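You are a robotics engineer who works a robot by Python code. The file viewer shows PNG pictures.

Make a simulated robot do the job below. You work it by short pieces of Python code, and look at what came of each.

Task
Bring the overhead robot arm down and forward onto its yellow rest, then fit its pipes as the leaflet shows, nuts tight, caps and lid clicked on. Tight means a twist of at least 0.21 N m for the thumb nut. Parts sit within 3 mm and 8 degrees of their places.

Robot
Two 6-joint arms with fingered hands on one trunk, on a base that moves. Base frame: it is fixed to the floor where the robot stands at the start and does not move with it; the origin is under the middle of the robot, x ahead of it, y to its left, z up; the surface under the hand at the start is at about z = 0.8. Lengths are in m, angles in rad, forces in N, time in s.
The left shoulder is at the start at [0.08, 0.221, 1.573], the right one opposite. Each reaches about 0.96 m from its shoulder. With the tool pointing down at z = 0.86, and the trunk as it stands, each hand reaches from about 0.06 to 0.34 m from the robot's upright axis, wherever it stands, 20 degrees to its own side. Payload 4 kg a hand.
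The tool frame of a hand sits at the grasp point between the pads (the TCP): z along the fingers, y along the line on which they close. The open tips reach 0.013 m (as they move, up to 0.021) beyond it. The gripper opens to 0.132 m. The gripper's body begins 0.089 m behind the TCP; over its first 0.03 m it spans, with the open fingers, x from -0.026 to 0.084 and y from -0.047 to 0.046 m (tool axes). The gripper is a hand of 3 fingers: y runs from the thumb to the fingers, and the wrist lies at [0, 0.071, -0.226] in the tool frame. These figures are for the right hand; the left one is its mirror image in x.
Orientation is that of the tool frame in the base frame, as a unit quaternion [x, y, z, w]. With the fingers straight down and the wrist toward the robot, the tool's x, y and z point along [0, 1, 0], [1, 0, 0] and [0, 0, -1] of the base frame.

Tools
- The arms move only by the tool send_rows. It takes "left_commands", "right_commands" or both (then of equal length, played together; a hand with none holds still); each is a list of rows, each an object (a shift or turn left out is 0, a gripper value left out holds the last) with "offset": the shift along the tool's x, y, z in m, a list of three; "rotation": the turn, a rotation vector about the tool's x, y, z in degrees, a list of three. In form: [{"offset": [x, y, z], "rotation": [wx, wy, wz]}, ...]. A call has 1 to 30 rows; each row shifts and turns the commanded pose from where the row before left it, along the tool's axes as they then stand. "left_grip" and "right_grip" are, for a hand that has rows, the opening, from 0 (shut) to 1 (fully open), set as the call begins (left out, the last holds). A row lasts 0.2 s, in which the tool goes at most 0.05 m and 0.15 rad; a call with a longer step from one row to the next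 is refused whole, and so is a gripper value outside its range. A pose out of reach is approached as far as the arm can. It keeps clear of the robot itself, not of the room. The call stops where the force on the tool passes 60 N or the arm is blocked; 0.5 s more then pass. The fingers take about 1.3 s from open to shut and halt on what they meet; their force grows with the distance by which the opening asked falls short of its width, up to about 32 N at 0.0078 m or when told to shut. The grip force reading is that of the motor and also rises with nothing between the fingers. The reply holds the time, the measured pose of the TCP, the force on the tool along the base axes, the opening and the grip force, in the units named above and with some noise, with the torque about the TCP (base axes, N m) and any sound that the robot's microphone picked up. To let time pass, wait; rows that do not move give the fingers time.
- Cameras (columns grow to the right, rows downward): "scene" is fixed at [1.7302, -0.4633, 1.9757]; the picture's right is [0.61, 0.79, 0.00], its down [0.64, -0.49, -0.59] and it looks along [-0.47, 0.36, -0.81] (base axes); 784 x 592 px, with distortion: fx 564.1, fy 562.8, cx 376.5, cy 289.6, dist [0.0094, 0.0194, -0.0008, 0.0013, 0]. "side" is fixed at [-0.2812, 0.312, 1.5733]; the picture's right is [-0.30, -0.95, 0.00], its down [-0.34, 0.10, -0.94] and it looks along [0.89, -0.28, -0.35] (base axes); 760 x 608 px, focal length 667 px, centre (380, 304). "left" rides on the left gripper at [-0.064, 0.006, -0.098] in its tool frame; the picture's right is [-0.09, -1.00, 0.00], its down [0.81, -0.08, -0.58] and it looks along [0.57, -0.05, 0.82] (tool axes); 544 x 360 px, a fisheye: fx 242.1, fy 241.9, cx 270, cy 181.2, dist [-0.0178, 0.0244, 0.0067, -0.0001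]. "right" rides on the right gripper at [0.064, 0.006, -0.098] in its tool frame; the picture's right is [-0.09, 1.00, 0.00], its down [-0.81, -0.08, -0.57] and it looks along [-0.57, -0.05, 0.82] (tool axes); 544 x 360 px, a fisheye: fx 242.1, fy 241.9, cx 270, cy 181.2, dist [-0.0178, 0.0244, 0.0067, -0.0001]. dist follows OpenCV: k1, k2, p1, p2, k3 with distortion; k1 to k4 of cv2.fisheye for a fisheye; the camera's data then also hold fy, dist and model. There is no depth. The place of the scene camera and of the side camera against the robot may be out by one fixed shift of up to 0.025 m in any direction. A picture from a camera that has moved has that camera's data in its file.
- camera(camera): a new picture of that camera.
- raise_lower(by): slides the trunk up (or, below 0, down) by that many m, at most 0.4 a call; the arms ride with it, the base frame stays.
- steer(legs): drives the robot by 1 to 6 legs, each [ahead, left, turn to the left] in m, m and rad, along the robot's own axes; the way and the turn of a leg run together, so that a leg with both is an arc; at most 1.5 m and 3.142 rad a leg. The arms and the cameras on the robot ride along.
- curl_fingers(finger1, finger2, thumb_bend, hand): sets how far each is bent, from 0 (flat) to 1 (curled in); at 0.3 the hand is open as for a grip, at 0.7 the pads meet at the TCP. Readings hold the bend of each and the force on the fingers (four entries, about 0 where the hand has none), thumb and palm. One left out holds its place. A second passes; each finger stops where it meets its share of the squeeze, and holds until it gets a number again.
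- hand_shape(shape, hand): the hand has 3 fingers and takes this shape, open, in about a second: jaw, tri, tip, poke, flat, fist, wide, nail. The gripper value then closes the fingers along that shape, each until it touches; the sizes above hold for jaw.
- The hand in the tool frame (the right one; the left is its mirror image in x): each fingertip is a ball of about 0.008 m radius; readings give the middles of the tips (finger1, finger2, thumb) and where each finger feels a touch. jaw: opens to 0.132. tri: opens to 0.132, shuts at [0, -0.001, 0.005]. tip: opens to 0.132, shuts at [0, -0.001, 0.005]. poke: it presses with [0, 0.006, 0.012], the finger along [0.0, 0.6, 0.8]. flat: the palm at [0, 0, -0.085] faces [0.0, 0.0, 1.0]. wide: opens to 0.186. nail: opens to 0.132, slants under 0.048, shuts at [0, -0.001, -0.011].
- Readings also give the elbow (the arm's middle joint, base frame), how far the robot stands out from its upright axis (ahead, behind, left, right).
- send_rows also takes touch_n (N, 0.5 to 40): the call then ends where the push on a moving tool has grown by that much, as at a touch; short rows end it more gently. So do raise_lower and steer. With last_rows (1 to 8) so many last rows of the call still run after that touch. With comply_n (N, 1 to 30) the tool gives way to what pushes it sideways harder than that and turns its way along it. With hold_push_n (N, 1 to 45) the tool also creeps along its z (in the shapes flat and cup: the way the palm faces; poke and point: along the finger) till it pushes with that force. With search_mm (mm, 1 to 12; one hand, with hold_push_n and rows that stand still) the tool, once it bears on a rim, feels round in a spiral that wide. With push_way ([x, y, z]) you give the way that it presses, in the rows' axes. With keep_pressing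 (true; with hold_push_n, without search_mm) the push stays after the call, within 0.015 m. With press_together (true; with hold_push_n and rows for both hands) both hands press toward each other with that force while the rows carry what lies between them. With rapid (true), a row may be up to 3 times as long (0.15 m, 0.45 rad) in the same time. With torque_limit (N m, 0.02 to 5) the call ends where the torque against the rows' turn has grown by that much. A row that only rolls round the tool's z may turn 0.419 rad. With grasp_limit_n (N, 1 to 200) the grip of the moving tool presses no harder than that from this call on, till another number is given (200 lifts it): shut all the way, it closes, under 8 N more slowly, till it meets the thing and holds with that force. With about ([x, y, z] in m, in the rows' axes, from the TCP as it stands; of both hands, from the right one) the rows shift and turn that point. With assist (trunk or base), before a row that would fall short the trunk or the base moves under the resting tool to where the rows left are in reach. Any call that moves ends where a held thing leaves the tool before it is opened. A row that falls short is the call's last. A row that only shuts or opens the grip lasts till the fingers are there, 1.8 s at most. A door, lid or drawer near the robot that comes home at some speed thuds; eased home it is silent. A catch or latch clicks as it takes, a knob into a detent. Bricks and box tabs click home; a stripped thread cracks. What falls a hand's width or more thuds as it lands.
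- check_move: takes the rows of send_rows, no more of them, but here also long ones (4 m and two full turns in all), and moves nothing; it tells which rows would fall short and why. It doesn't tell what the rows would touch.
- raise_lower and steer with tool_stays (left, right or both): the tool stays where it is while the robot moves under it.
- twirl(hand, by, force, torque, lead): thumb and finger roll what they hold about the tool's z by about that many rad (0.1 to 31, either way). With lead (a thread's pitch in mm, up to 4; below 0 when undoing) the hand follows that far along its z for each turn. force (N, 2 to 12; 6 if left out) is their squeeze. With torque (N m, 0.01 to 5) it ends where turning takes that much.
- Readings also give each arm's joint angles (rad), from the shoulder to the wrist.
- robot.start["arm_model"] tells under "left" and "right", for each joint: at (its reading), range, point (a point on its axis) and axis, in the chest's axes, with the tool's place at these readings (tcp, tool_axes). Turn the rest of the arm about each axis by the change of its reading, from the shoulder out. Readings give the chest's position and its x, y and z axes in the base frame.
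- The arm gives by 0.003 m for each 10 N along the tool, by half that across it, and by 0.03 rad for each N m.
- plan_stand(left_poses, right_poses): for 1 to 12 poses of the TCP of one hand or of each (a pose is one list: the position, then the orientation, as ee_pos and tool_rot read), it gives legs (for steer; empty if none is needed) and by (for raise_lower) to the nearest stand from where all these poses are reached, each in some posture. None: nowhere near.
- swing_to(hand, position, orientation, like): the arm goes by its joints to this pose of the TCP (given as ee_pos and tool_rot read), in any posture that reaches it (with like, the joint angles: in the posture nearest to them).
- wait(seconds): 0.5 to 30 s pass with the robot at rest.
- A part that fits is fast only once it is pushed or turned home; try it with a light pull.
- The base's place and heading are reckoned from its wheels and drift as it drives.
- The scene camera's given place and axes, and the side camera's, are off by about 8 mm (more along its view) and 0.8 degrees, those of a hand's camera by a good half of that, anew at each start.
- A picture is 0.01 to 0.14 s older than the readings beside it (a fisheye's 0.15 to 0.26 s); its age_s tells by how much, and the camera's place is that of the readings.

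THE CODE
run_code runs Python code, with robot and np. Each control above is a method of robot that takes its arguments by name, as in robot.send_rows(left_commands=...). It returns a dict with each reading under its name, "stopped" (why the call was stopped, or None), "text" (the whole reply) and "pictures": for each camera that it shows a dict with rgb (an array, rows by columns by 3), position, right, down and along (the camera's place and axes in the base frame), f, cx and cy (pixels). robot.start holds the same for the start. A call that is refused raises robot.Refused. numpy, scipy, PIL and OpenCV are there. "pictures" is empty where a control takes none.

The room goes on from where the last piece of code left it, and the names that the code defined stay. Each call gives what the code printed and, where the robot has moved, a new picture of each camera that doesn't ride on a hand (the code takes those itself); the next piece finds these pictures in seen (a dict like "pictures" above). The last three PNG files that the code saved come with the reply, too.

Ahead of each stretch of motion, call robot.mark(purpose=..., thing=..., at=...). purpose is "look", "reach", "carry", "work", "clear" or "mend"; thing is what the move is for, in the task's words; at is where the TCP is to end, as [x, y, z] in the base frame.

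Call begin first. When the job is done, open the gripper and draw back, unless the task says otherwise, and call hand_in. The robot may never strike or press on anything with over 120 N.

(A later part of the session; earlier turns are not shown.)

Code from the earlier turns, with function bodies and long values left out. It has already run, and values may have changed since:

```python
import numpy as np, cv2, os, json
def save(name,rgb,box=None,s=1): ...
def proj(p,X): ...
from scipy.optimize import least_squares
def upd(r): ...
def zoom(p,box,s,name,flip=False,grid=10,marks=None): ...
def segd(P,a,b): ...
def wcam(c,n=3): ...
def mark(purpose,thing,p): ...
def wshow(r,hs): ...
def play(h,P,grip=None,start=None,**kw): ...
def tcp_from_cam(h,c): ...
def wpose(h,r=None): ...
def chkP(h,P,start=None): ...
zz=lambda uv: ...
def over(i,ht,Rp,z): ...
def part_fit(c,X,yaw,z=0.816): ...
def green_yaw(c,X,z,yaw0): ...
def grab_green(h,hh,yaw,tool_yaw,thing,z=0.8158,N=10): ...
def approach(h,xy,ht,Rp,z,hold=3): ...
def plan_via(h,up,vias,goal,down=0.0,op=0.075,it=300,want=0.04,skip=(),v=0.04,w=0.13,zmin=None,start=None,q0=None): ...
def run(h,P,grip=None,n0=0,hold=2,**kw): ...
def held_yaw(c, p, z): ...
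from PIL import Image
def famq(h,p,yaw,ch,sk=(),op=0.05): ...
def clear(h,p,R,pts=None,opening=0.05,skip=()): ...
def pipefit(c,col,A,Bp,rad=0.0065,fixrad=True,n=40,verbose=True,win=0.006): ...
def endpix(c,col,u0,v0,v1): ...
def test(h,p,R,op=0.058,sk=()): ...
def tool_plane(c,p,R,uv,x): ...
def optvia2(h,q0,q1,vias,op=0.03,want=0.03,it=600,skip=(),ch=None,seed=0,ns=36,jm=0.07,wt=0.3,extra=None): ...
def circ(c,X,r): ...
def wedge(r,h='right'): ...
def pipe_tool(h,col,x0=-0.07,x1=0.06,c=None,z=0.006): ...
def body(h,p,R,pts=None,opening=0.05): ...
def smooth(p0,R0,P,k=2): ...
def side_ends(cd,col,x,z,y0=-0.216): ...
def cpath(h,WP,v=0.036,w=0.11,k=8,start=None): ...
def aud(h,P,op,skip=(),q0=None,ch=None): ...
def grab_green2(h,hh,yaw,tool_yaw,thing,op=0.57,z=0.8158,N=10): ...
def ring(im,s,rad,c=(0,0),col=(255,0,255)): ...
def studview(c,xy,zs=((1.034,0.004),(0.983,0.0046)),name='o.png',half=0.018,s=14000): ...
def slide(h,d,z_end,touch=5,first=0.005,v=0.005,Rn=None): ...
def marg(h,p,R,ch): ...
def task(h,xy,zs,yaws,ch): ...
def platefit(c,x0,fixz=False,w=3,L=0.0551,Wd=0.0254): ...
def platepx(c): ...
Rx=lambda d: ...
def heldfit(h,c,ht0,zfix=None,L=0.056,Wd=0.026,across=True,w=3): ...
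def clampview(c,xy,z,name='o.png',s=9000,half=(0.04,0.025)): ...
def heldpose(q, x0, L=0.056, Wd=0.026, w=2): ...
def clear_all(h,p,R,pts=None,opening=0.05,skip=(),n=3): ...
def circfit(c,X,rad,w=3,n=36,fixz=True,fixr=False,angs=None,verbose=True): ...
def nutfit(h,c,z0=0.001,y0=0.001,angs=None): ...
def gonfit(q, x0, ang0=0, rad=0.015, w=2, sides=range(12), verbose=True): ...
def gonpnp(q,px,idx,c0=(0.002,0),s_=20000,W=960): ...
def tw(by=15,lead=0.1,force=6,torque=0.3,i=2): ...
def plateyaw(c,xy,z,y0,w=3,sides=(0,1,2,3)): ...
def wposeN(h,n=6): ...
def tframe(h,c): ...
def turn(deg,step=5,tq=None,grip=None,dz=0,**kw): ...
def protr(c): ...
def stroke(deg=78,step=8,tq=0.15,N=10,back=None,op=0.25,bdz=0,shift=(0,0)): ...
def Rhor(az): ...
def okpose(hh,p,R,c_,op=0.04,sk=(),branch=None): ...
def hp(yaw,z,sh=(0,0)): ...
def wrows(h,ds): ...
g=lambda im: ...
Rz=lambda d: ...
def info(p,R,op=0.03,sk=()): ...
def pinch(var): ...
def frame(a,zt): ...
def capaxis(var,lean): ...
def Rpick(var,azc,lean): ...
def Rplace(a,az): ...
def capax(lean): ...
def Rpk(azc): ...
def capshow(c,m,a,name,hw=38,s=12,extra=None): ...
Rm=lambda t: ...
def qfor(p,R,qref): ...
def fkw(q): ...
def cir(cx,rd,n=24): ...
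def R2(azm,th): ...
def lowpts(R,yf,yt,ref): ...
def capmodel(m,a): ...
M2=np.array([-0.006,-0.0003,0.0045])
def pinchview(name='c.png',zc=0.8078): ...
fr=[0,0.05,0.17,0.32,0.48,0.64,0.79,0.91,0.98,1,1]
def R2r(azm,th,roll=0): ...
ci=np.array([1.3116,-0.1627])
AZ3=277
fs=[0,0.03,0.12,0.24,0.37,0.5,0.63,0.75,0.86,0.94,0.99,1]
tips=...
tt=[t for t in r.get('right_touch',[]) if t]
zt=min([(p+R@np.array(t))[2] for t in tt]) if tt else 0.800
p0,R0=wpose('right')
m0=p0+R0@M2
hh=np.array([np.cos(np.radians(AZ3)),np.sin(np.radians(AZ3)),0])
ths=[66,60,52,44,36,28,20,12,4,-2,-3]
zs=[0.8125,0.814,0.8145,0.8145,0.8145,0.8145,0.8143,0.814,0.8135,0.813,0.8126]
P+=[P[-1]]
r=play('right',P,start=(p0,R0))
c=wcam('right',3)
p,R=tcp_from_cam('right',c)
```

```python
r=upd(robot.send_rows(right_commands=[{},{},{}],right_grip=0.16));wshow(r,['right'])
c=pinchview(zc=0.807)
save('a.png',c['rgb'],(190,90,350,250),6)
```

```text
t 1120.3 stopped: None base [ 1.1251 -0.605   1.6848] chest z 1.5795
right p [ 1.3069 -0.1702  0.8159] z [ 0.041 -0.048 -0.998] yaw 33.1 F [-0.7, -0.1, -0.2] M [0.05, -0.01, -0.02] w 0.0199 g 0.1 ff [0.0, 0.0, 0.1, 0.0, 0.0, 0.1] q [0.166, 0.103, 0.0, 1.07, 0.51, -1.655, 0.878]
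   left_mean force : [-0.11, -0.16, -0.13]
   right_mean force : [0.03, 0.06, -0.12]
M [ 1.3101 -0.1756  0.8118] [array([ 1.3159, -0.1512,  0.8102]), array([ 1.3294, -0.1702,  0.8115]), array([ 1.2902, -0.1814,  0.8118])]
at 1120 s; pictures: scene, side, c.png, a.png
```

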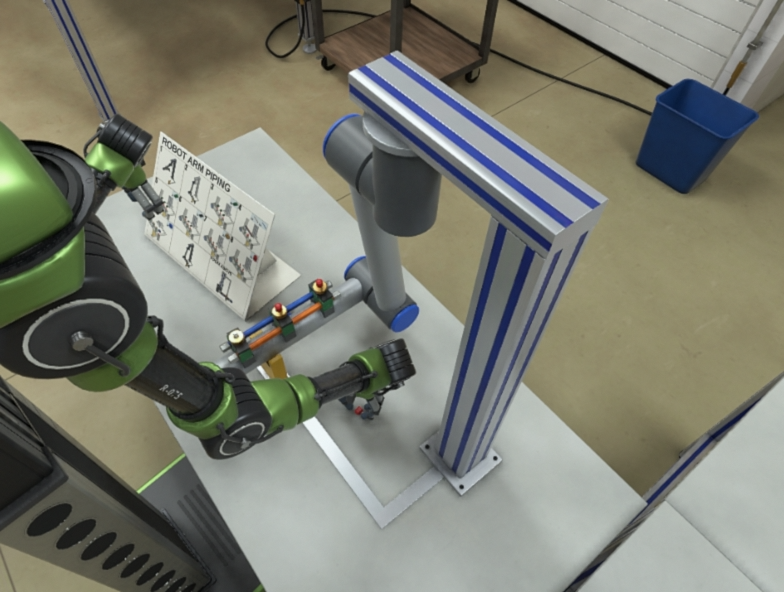

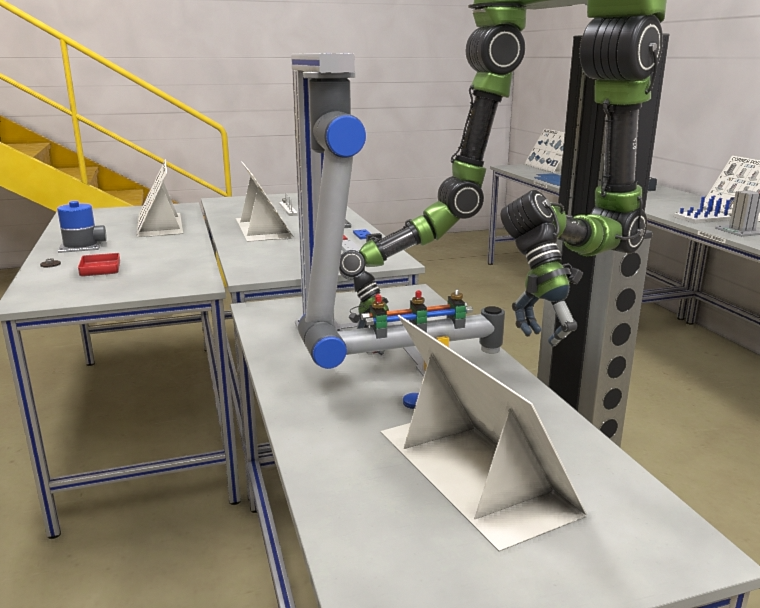

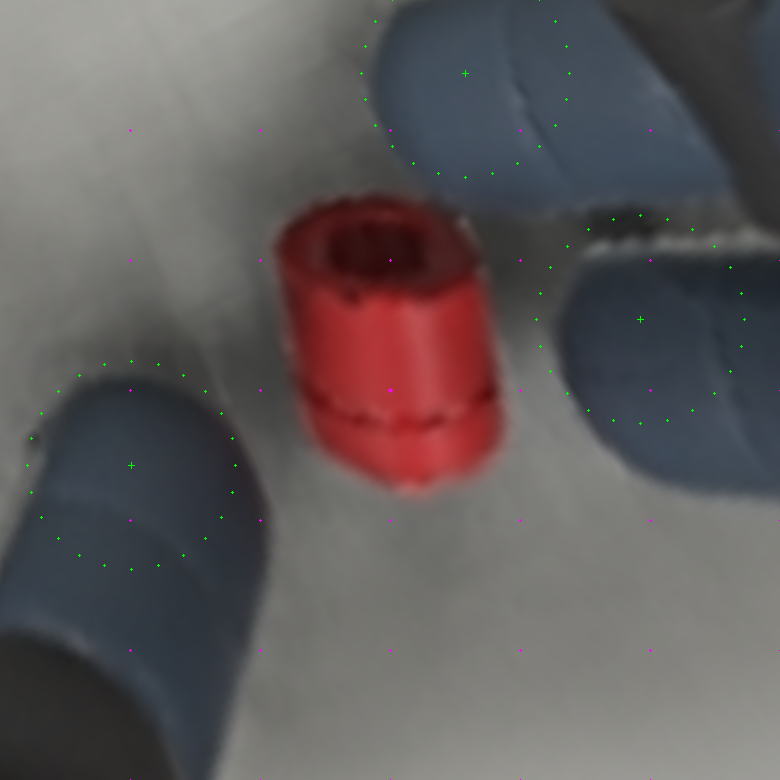

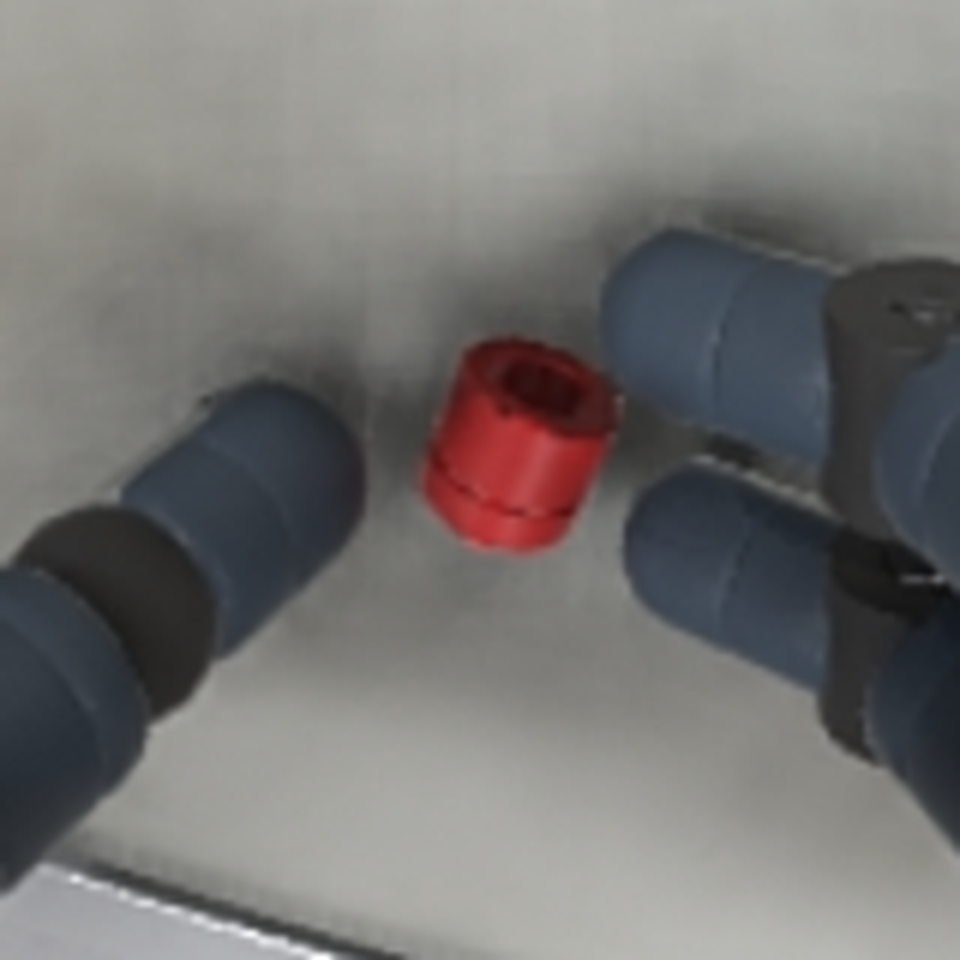

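```python
p0,R0=tcp_from_cam('right',c);m0=p0+R0@M2;AZ4=280;pq=m0[:2]+[0.0008,0.0005]
ths=[-2,3,10,18,26,34,42,50,57,64,68,70];zs=[0.8135,0.8152,0.816,0.8162,0.8162,0.8162,0.816,0.8157,0.8153,0.815,0.8147,0.8145]
P=[]
for t,z in zip(ths,zs):
    w=(t+3)/73;R=R2r(AZ3+(AZ4-AZ3)*w,t,-5*w);P.append((np.r_[m0[:2]+(pq-m0[:2])*w,z]-R@M2,R))
P+=[P[-1]]*2
print(lowpts(P[-1][1],0.019,-0.02,M2),lowpts(P[-1][1],0.0155,-0.016,M2))
aud('right',P,0.02);assert chkP('right',P,(p0,R0))
r=play('right',P,start=(p0,R0),touch_n=4)
c=pinchview(zc=0.808)
```

```text
{'f2': -6.8, 'f1': 14.2, 'th': -9.3, 'n2': -6.7, 'nt': -9.5, 'tD': -11.6, 'tP': -10.1, 'tM': 5.6, 'fD': 2.8, 'fP': 15.9, 'body': -0.8} {'f2': -8.0, 'f1': 13.0, 'th': -7.9, 'n2': -7.9, 'nt': -8.1, 'tD': -10.2, 'tP': -9.2, 'tM': 5.6, 'fD': 1.5, 'fP': 15.2, 'body': -0.8}
right 14 clear [65, 74, 81, 78, 73, 65, 56, 45, 33, 21, 14, 10, 10, 10] (0.01, 'hand-table') ikerr 0.0001 jm 0.36 col 0.099 dq 0.24 qend [ 0.6  -0.22  0.    0.93  1.32 -1.1  -0.8 ]
t 1123.3 stopped: None base [ 1.1251 -0.605   1.6848] chest z 1.5781
right p [ 1.3103 -0.1763  0.8216] z [-0.163  0.926 -0.341] yaw 17.6 F [0.2, 0.0, 0.4] M [0.01, 0.0, 0.0] w 0.0199 g 0.0 ff [0.0, 0.0, 0.0, 0.1, 0.0, 0.1] q [0.616, -0.225, 0.0, 0.946, 1.316, -1.112, -0.803]
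   left_mean force : [0.07, 0.21, 0.07]
   right_mean force : [0.3, 0.29, -0.44]
M [ 1.3118 -0.1737  0.8147] [array([ 1.3208, -0.1637,  0.8359]), array([ 1.3313, -0.1691,  0.8158]), array([ 1.2917, -0.1784,  0.8134])]
at 1123 s; pictures: scene, side, c.png
```

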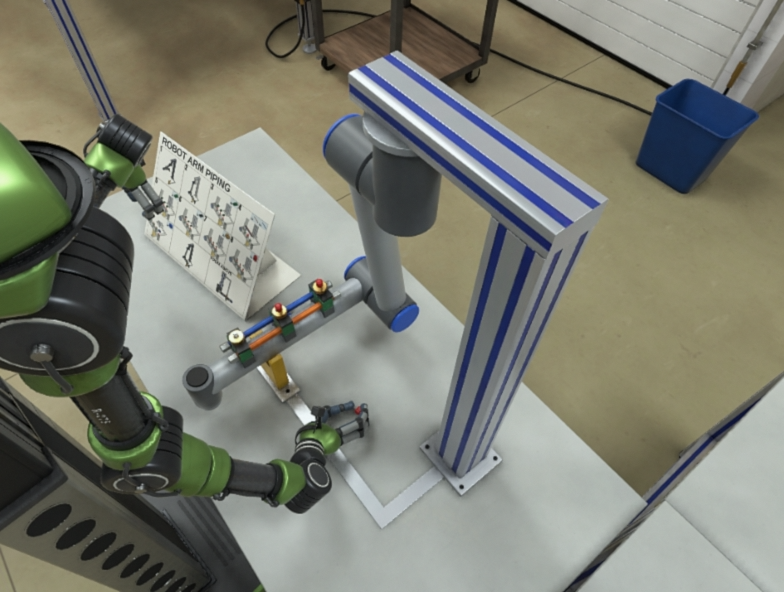

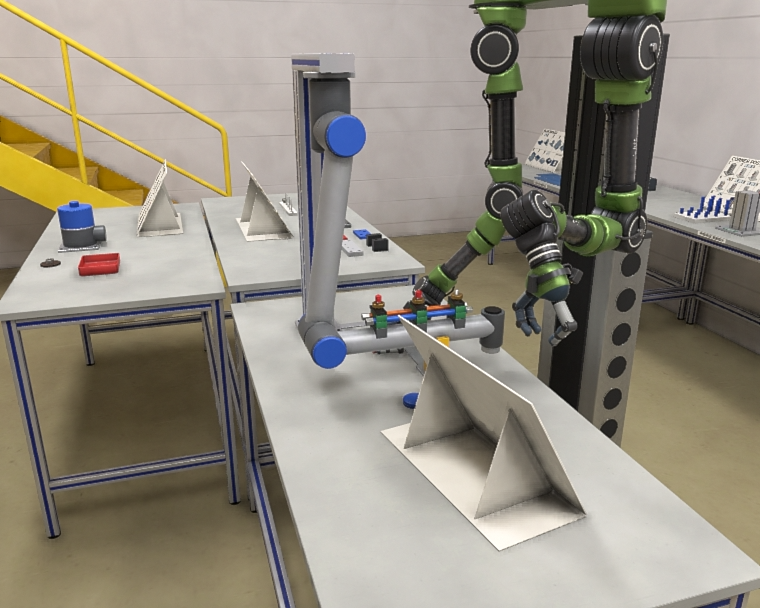

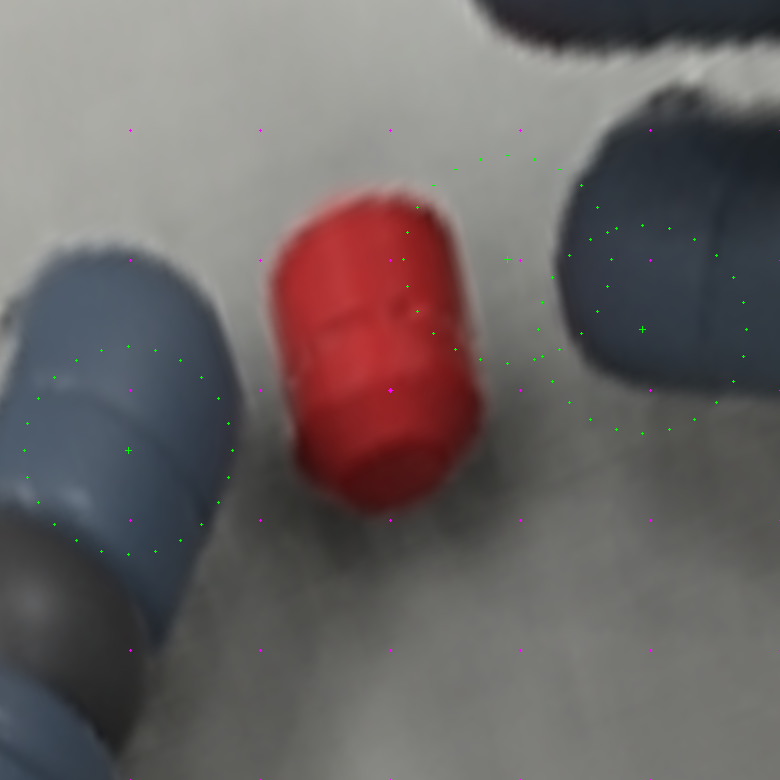

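```python
ds=[(-0.0006,-0.0012,-0.0008)]+[(0,0,-0.0009)]*7
r=upd(robot.send_rows(right_commands=wrows('right',ds),right_grip=0.112,touch_n=2.5));wshow(r,['right'])
p,R=wpose('right');tt=[t for t in r.get('right_touch',[]) if t];zt=min([(p+R@np.array(t))[2] for t in tt]) if tt else 0.8005;print('table',zt)
c=pinchview(zc=zt+0.0074)
```

```text
t 1125.9 stopped: stopped in row 8 (right hand): the force on the tool changed by as much as was asked; the commanded pose now lies on the row's line, as far along as the tool got base [ 1.1251 -0.605   1.6848] chest z 1.5781
right p [ 1.3086 -0.178   0.8153] z [-0.166  0.925 -0.341] yaw 17.8 F [0.3, -0.1, 2.8] M [0.0, 0.04, 0.03] w 0.0153 g 0.1 ff [0.0, 0.0, 0.0, 0.0, 2.9, 0.0] q [0.621, -0.206, 0.0, 0.897, 1.326, -1.11, -0.834]
   right_touch : [None, None, [-0.0058, -0.0203, 0.0105]]
   stopped in row 8 (right hand) : the force on the tool changed by as much as was asked; the commanded pose now lies on the row's line, as far along as the tool got
table 0.7997057487289814
M [ 1.3101 -0.1754  0.8084] [array([ 1.3165, -0.1658,  0.8287]), array([ 1.3268, -0.1717,  0.8082]), array([ 1.2941, -0.1784,  0.8089])]
at 1126 s; pictures: scene, side, c.png
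```

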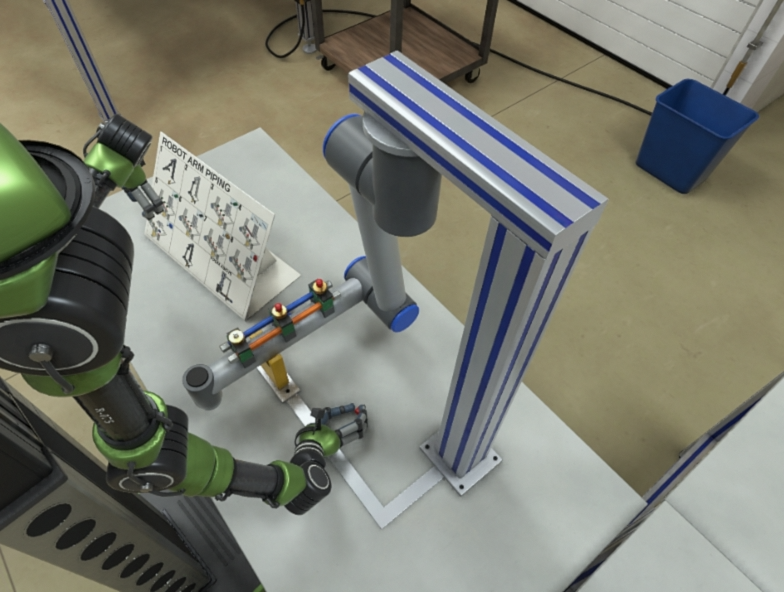

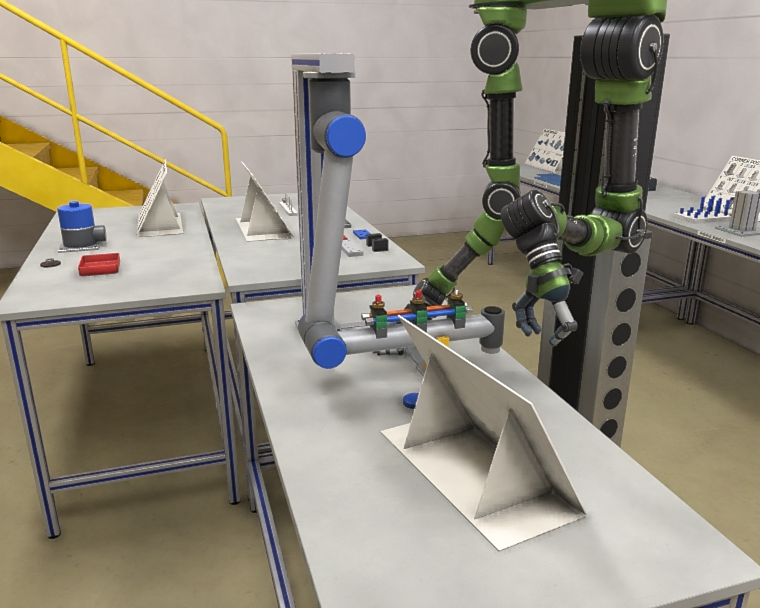

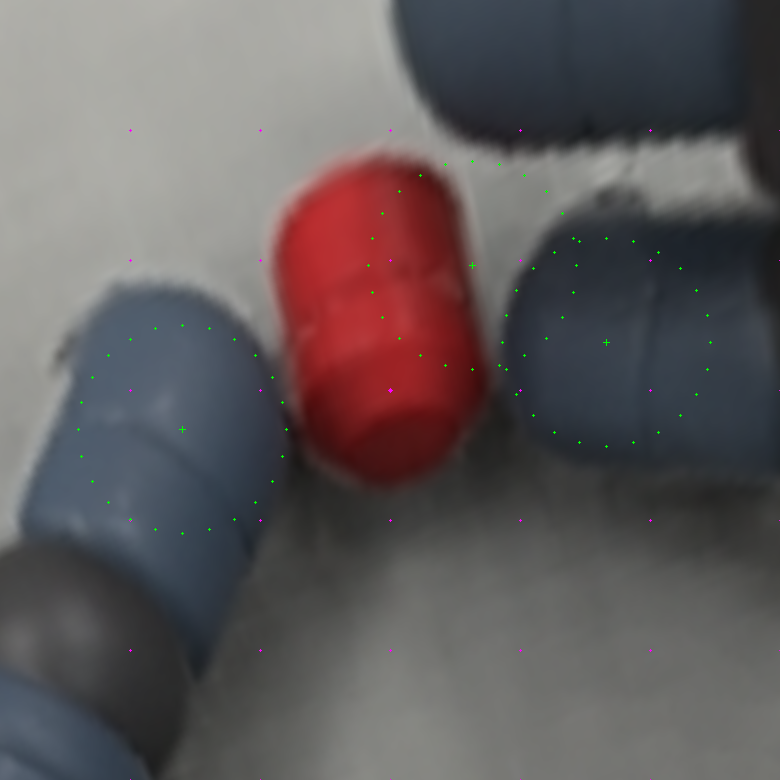

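```python
aw=np.array([np.cos(np.radians(98.5)),np.sin(np.radians(98.5)),0])
r=upd(robot.send_rows(right_commands=wrows('right',[tuple(aw*0.0009+[0,0,0.0006]),(0,0,0)])))
r=upd(robot.send_rows(right_commands=[{}]*4,right_grip=0,grasp_limit_n=2));wshow(r,['right'])
c=pinchview(zc=zt+0.0074)
p0,R0=tcp_from_cam('right',c);m0=p0+R0@M2;mA=R0.T@aw
for th_,ro in ((-7,0),(-7,2),(-7,-2),(-9,0)):
    R=R2r(AZ4,th_,ro);print(th_,ro,(R@mA).round(3),lowpts(R,0.0133,-0.0132,M2)['n2'],lowpts(R,0.0133,-0.0132,M2)['nt'],'n1',round(float((R@(np.array([0.017,0.007,0.0145])-M2))[2]*1000),1),'n1open',round(float((R@(np.array([0.017,0.017,0.0156])-M2))[2]*1000),1))
```

```text
t 1127.7 stopped: None base [ 1.1251 -0.605   1.6848] chest z 1.5781
right p [ 1.3083 -0.1762  0.8165] z [-0.165  0.925 -0.343] yaw 17.8 F [0.2, 0.8, -0.4] M [0.03, 0.0, -0.03] w 0.0062 g 2.0 ff [0.0, 2.2, 0.0, 0.0, 2.3, 0.0] q [0.611, -0.209, 0.0, 0.906, 1.33, -1.103, -0.827]
   left_mean force : [0.06, -0.16, 0.03]
   right_mean force : [-0.24, -0.12, 0.13]
   right_touch : [None, [-0.0092, 0.0085, 0.0055], [-0.0036, -0.0067, 0.005]]
M [ 1.3098 -0.1737  0.8096] [array([ 1.309 , -0.1662,  0.8281]), array([ 1.3247, -0.1698,  0.808 ]), array([ 1.2969, -0.1763,  0.8105])]
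-7 0 [-0.007  0.229 -0.973] -9.8 -10.1 n1 -13.0 n1open -14.3
-7 2 [ 0.026  0.235 -0.972] -9.2 -10.5 n1 -13.1 n1open -14.1
-7 -2 [-0.041  0.223 -0.974] -10.4 -9.6 n1 -12.8 n1open -14.5
-9 0 [-0.001  0.195 -0.981] -9.7 -9.8 n1 -13.7 n1open -15.2
at 1128 s; pictures: scene, side, c.png
```

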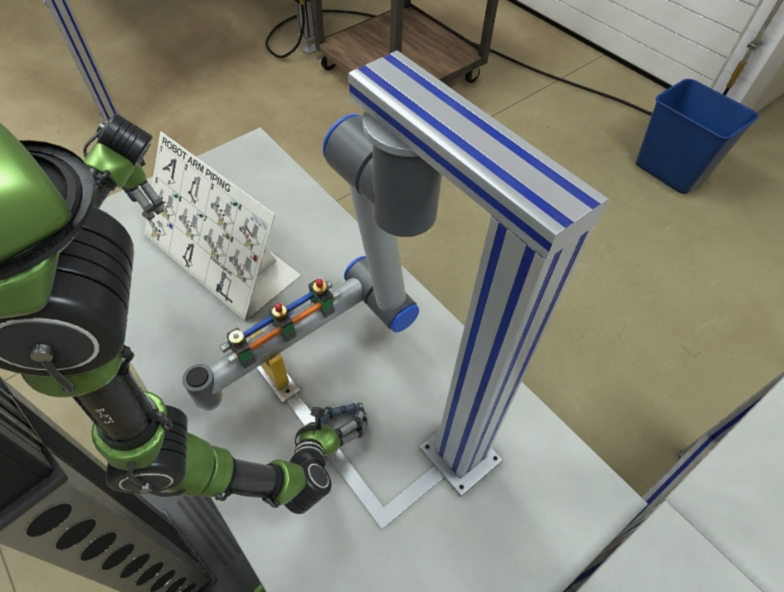

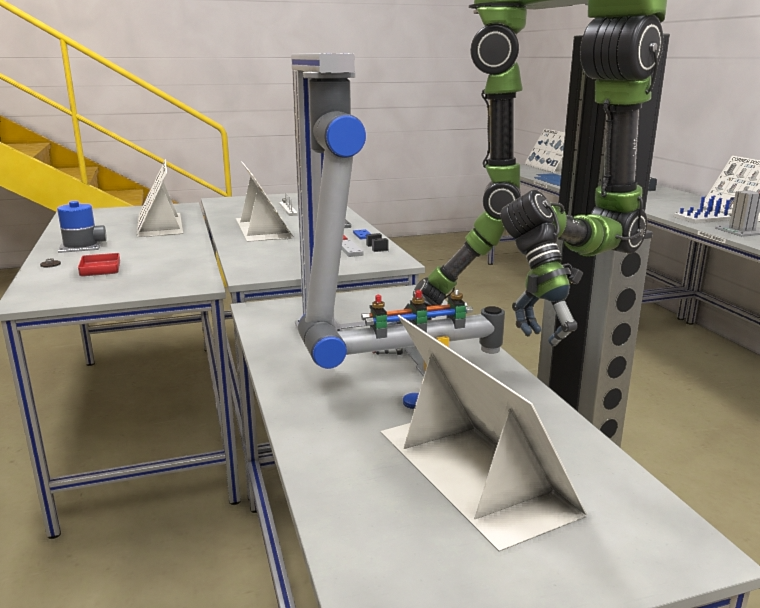

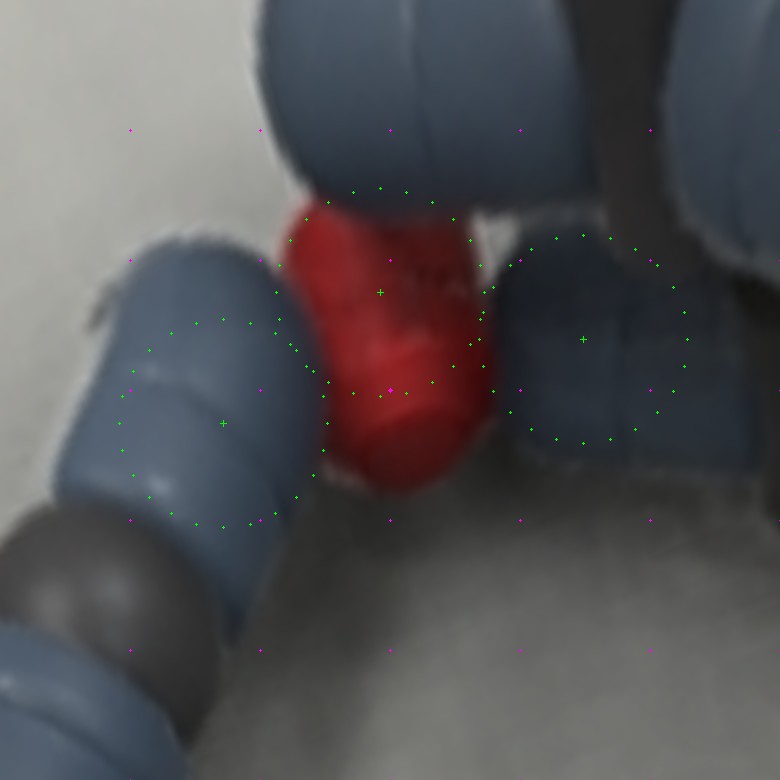

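```python
assert min(r['right_finger forces'][1],r['right_finger forces'][4])>1.0
hh=-aw
ths=[69,63,55,47,39,31,23,15,7,0,-6,-8];zs=[0.8115,0.8135,0.8148,0.8155,0.8155,0.8155,0.8155,0.8152,0.8148,0.8143,0.8138,0.8134]
ff=[0,0.04,0.14,0.26,0.39,0.52,0.65,0.77,0.88,0.96,1,1];P=[]
for t,z,f in zip(ths,zs,ff):
    R=R2r(AZ4,t,-5*(t+8)/78);P.append((np.r_[(m0+hh*0.02*f)[:2],z]-R@M2,R))
P+=[P[-1]]*2
aud('right',P,0.008);assert chkP('right',P,(p0,R0))
r=play('right',P,start=(p0,R0))
c=wcam('right',2);p,R=tcp_from_cam('right',c);print(p+R@M2,r['right_fingertips'])
save('a.png',c['rgb'],(190,90,350,250),6)
```

```text
right 14 clear [9, 22, 36, 49, 59, 68, 74, 78, 80, 77, 72, 71, 71, 71] (0.009, 'hand-table') ikerr 0.0001 jm 0.28 col 0.1 dq 0.27 qend [ 0.16  0.14  0.    1.01  0.48 -1.72  0.88]
t 1130.9 stopped: None base [ 1.1251 -0.605   1.6848] chest z 1.5783
right p [ 1.3099 -0.191   0.817 ] z [ 0.062 -0.128 -0.99 ] yaw 36.1 F [-0.4, 0.2, 1.4] M [-0.01, -0.02, 0.02] w 0.0052 g 1.9 ff [0.0, 2.0, 0.0, 0.0, 1.9, 0.0] q [0.157, 0.113, 0.0, 1.042, 0.475, -1.728, 0.881]
   left_mean force : [0.25, 0.03, -0.01]
   right_mean force : [-0.04, 0.58, 1.62]
   right_touch : [None, [-0.0096, 0.0095, 0.0053], [-0.0041, -0.0046, 0.0045]]
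[ 1.3134 -0.1965  0.8134] [[0.0124, 0.0075, 0.0052], [-0.0124, 0.0109, 0.0053], [-0.0009, -0.0117, 0.0043]]
at 1131 s; pictures: scene, side, a.png
```

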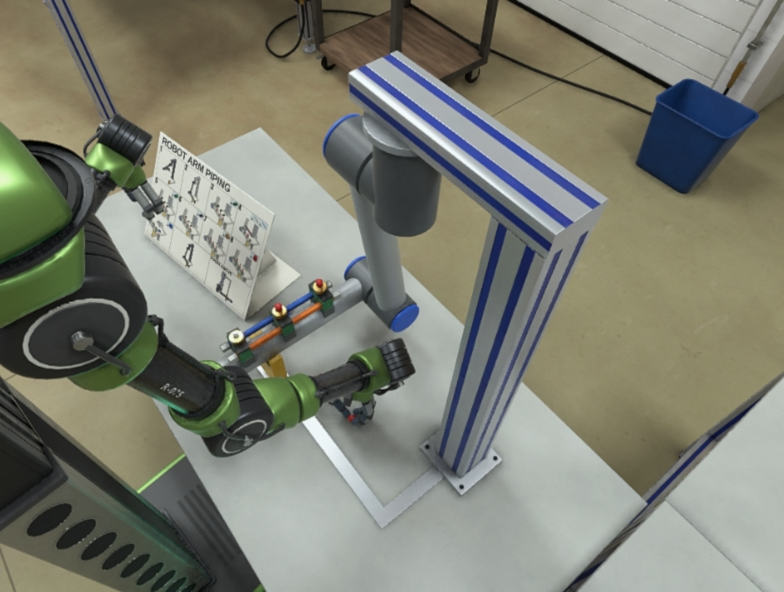

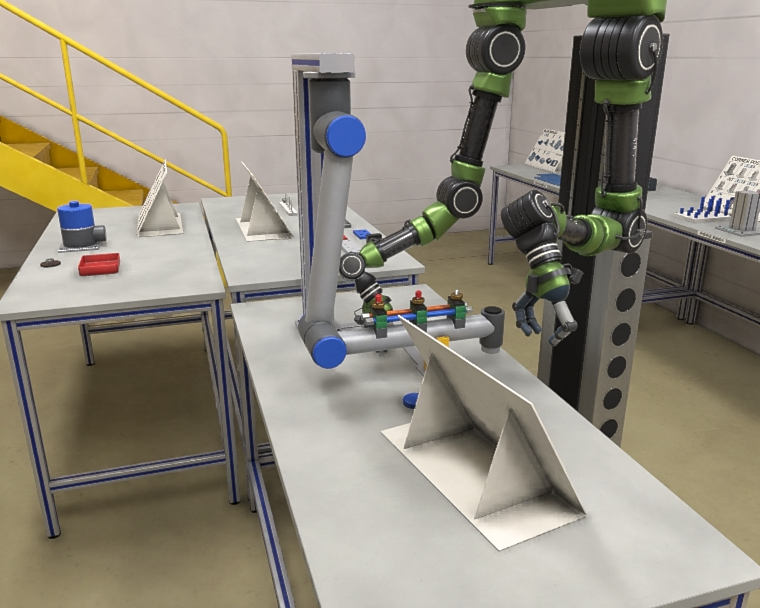

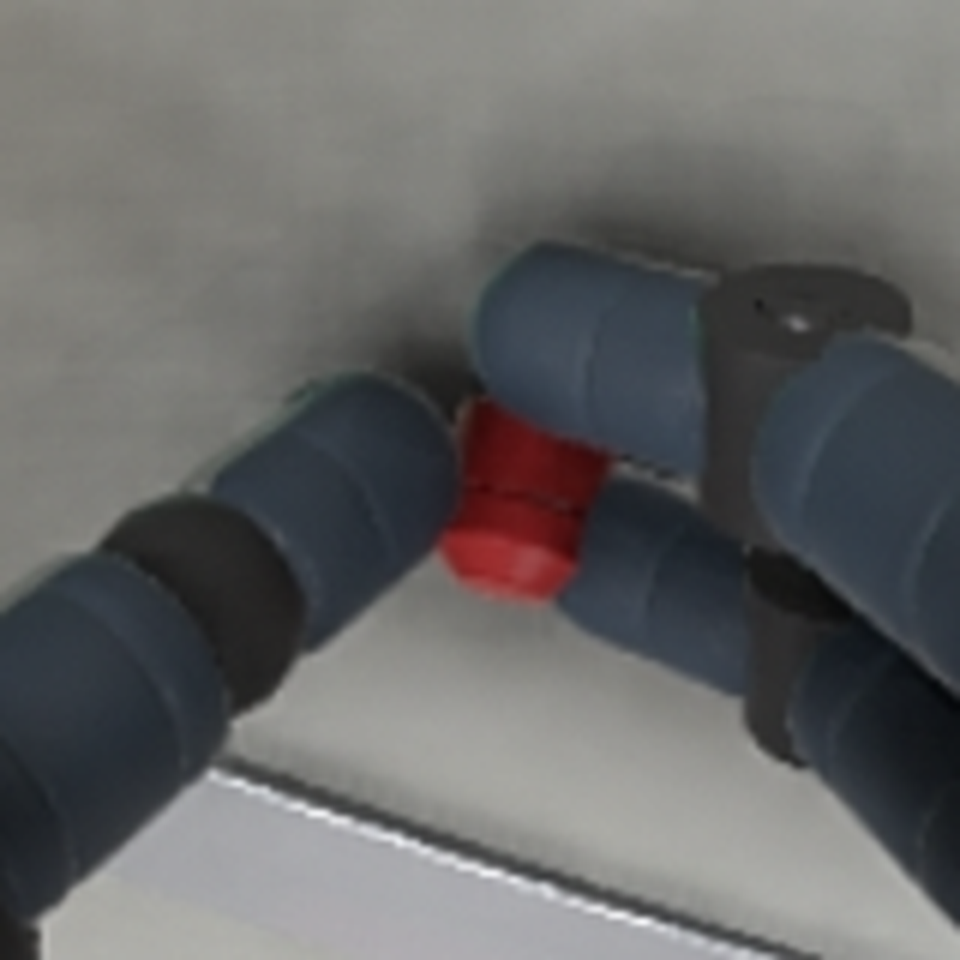

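```python
def capmodel(m,a):
    a=a/np.linalg.norm(a);e1=np.cross(a,[0.3,0.9,0.2]);e1/=np.linalg.norm(e1);e2=np.cross(a,e1);X=[]
    for d,rd in ((0,0.0073),(0.0097,0.0074),(0.013,0.0074),(0.016,0.0040)):
        X+=[m-a*d+rd*(e1*np.cos(t)+e2*np.sin(t)) for t in np.linspace(0,2*np.pi,28,endpoint=False)]
    return np.array(X)
m=p+R@M2;ims=[]
for psi in (12,22,32):
    a=np.array([0,0,-1.])*np.cos(np.radians(psi))+aw*np.sin(np.radians(psi));nn=np.array([0,0,-1.])*np.sin(np.radians(psi))-aw*np.cos(np.radians(psi))
    mo=m+a*0.0107+nn*0.0015+R@np.array([0,0.0005,0])
    u=proj(c,m);cc=dict(c);cc['rgb']=g(c['rgb'])
    ims.append(zoom(cc,(u[0]-22,u[1]-26,u[0]+22,u[1]+30),11,None,grid=0,marks=proj(c,capmodel(mo,a))))
Image.fromarray(np.hstack(ims)).save('o.png')
```

```text
at 1131 s; pictures: o.png
```

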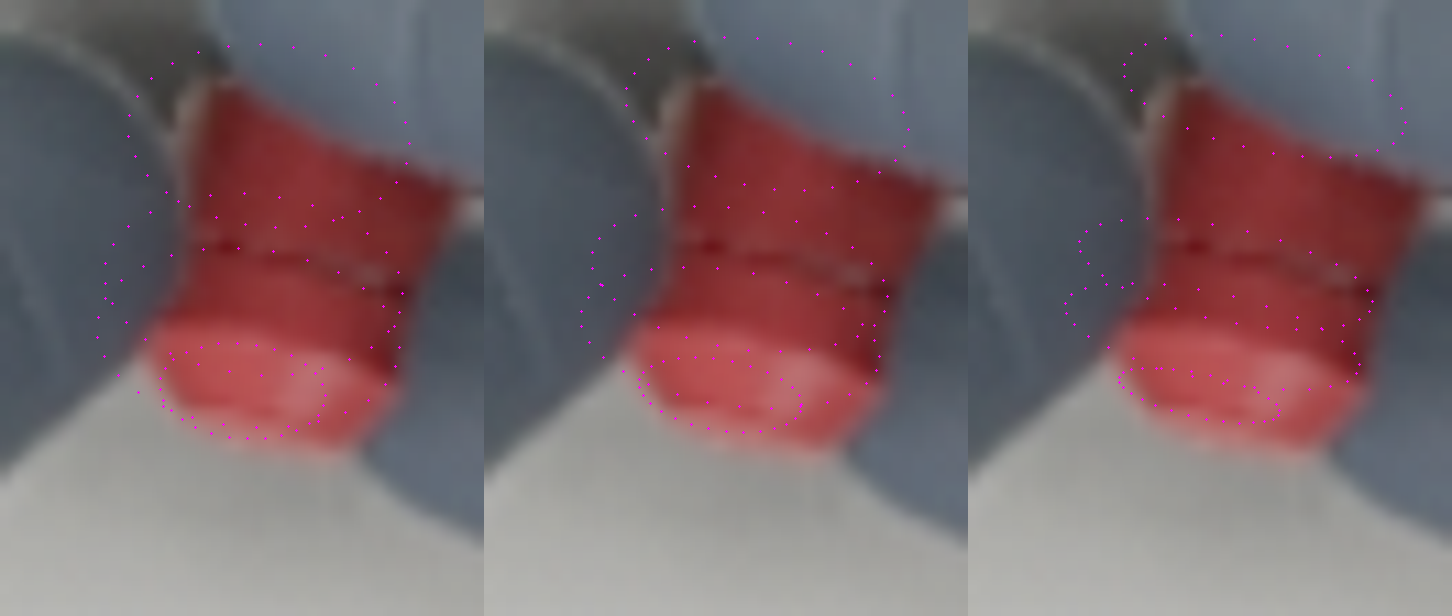

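```python
x0,y0=int(round(u[0]-22)),int(round(u[1]-26))
U=lambda L:(np.array(L,float)+0.5)/11-0.5+[x0,y0]
stp=U([(200,243),(240,246),(290,256),(340,275),(385,291)]);tap=U([(152,340),(190,325),(260,328),(330,350),(395,392)]);sil=U([(175,405),(230,432),(290,446),(345,450),(197,110),(188,190),(452,205),(412,300)])
def capgeo(x):
    a=np.array([x[3],x[4],-1.]);a/=np.linalg.norm(a);e1=np.cross(a,[0.3,0.9,0.2]);e1/=np.linalg.norm(e1);e2=np.cross(a,e1);t=np.linspace(0,2*np.pi,240)[:,None]
    return a,[x[:3]-a*d+rd*(e1*np.cos(t)+e2*np.sin(t)) for d,rd in ((0,0.0073),(0.0097,0.0074),(0.013,0.0074),(0.016,0.0038))]
def res(x):
    a,C=capgeo(x);Pj=[proj(c,k) for k in C]
    hull=cv2.convexHull(np.vstack(Pj).astype(np.float32))
    dd=lambda pts,cur:[np.linalg.norm(cur-p_,axis=1).min() for p_ in pts]
    return np.r_[dd(stp,Pj[1]),dd(tap,Pj[2]),[cv2.pointPolygonTest(hull,(float(p_[0]),float(p_[1])),True) for p_ in sil],(C[0][:,2].min()-0.7998)/0.001]
s=least_squares(res,np.r_[m+[0.001,0.004,-0.010],0,0.5],x_scale=[.001,.001,.001,.1,.1],diff_step=None,jac='3-point',method='trf');x=s.x
for it in range(3):
    from scipy.optimize import minimize
    o=minimize(lambda y:(res(x+y*[.001,.001,.001,.1,.1])**2).sum(),np.zeros(5),method='Powell');x=x+o.x*[.001,.001,.001,.1,.1]
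a,C=capgeo(x);print(x,a,np.degrees(np.arccos(-a[2])),np.degrees(np.arctan2(a[1],a[0])),res(x).round(2))
d=m-x[:3];print('pinch from mouth',-d@a,'offset',d-(d@a)*a,'rim low',C[0][C[0][:,2].argmin()]-m)
cc=dict(c);cc['rgb']=g(c['rgb']);zoom(cc,(u[0]-22,u[1]-26,u[0]+22,u[1]+30),14,'o.png',grid=0,marks=proj(c,capmodel(x[:3],a)))
```

```text
[ 1.316  -0.1925  0.8035 -0.0266  0.715 ] [-0.0216  0.5815 -0.8133] 35.584047879370225 92.1304739701845 [ 0.27  0.45  0.61  0.44  0.84  1.04  1.35  0.34  0.16  0.52 -0.14  0.05  0.11 -1.23  0.42  1.93  1.    2.23 -0.54]
pinch from mouth 0.01032012129944665 offset [-0.0028  0.002   0.0015] rim low [ 0.0029 -0.0019 -0.0141]
at 1131 s; pictures: o.png
```

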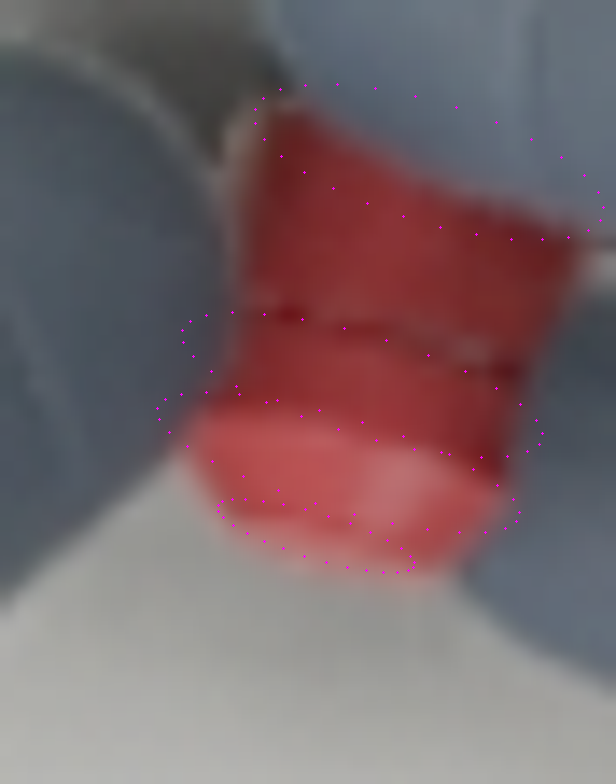

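```python
p0,R0=wpose('right');m0=p0+R0@M2
ds=[0.001,0.0028,0.0046,0.0064,0.008,0.0094,0.0106,0.0115];dz=[0.0002,0.0001,-0.0002,-0.0006,-0.001,-0.0014,-0.0018,-0.0021];ths=np.linspace(-7.5,-1.5,8)
dR=R0@R2r(AZ4,-8,0).T
P=[(m0+aw*a_+[0,0,z]-dR@R2r(AZ4,t,0)@M2,dR@R2r(AZ4,t,0)) for a_,z,t in zip(ds,dz,ths)];P+=[P[-1]]*2
r=play('right',P,start=(p0,R0))
c=wcam('right',2);p,R=tcp_from_cam('right',c);m=p+R@M2;print(m,r['right_fingertips'])
u=proj(c,m);cc=dict(c);cc['rgb']=g(c['rgb']);zoom(cc,(u[0]-30,u[1]-32,u[0]+30,u[1]+34),13,'o.png',grid=0,marks=proj(c,capmodel(np.r_[m[:2]+[0.002,-0.002],0.8],np.array([0,0,-1.]))))
```

```text
t 1133.2 stopped: None base [ 1.1251 -0.605   1.6848] chest z 1.5783
right p [ 1.309  -0.178   0.8146] z [ 0.045 -0.015 -0.999] yaw 36.1 F [-0.6, -0.6, 2.4] M [0.0, 0.01, 0.0] w 0.0051 g 1.8 ff [0.0, 1.6, 0.0, 0.0, 2.8, 0.1] q [0.164, 0.066, 0.0, 1.114, 0.485, -1.656, 0.827]
   left_mean force : [-0.15, 0.25, -0.06]
   right_mean force : [0.01, -0.32, 1.27]
   right_touch : [None, [-0.0095, 0.008, 0.0056], [-0.0005, -0.0092, 0.0097]]
[ 1.3125 -0.1831  0.8103] [[0.0124, 0.0075, 0.0052], [-0.0124, 0.0109, 0.0053], [-0.0009, -0.0117, 0.0043]]
at 1133 s; pictures: scene, side, o.png
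```

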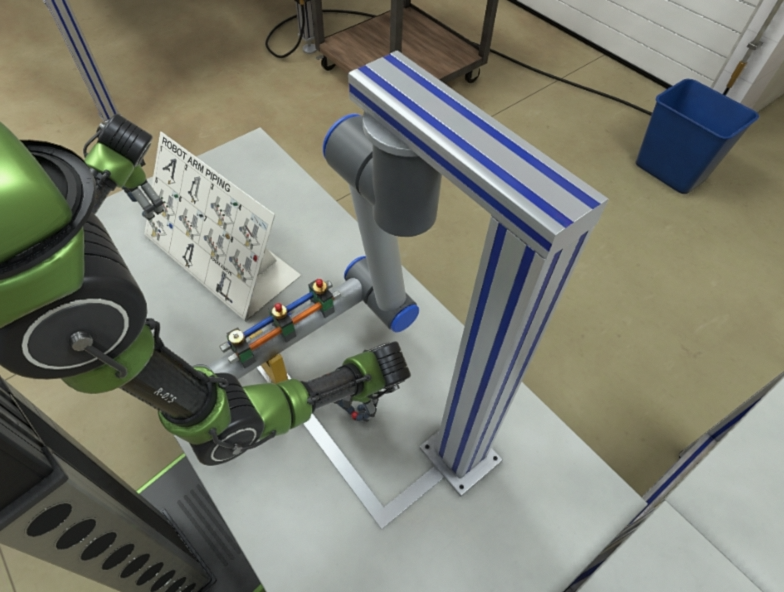

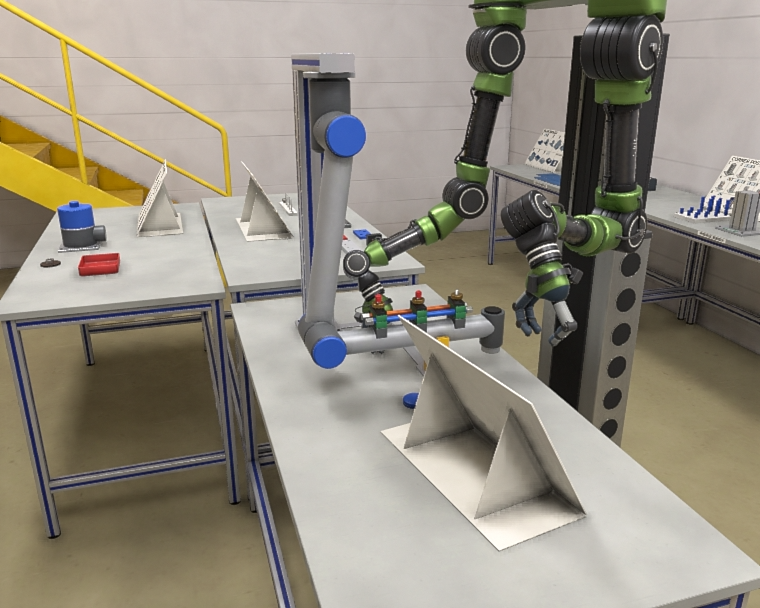

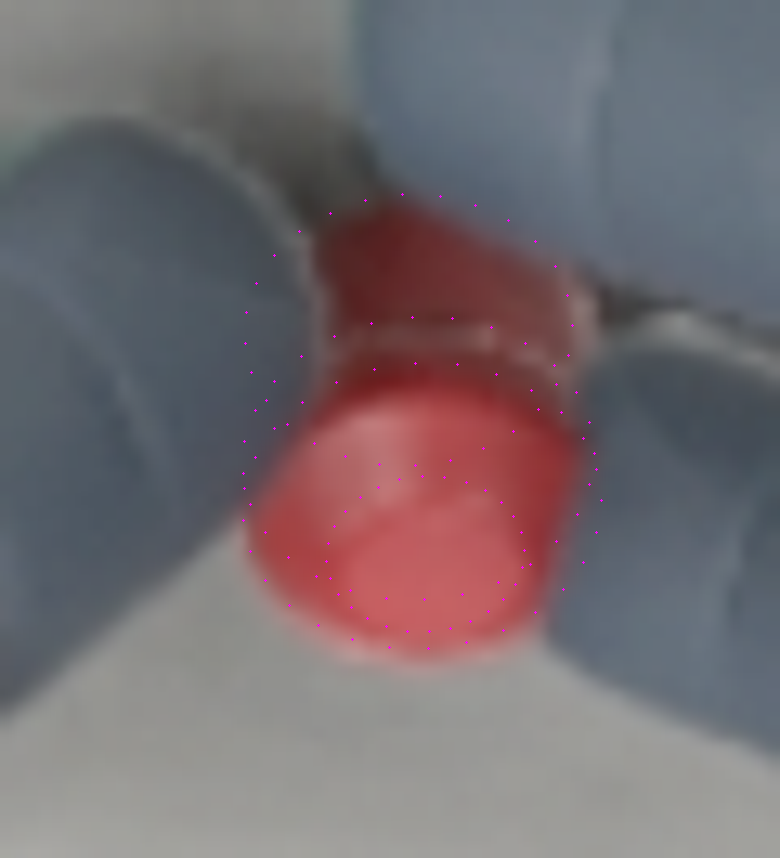

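```python
r=upd(robot.send_rows(right_commands=wrows('right',[(0,0,0.0007),(0,0,0)])));print(r['right_contact_force'],r['right_finger forces'])
r=upd(robot.send_rows(right_commands=[{},{}],right_grip=0.17));wshow(r,['right'])
c=wcam('right',5);q=tframe('right',c);p,R=tcp_from_cam('right',c);print(p+R@M2,r['right_fingertips'])
studview(q,(0,0),((-0.0015,0.0038),(0.015,0.0075)),'o.png',half=0.026,s=9000)
```

```text
[0.0, -1.1, 0.1] [0.0, 1.6, 0.1, 0.0, 1.6, 0.1]
t 1135.0 stopped: None base [ 1.1251 -0.605   1.6848] chest z 1.5783
right p [ 1.309  -0.1785  0.815 ] z [ 0.045 -0.015 -0.999] yaw 36.1 F [-0.8, 0.3, 0.4] M [-0.02, 0.0, -0.02] w 0.0218 g 0.0 ff [0.1, 0.1, 0.0, 0.0, 0.0, 0.0] q [0.164, 0.065, 0.0, 1.119, 0.485, -1.658, 0.829]
   left_mean force : [0.12, -0.17, -0.27]
   right_mean force : [0.05, 0.07, 0.02]
[ 1.3125 -0.1836  0.8108] [[0.0121, 0.0189, 0.0055], [-0.0129, 0.0195, 0.0051], [0.0, -0.0195, 0.0047]]
at 1135 s; pictures: scene, side, o.png
```

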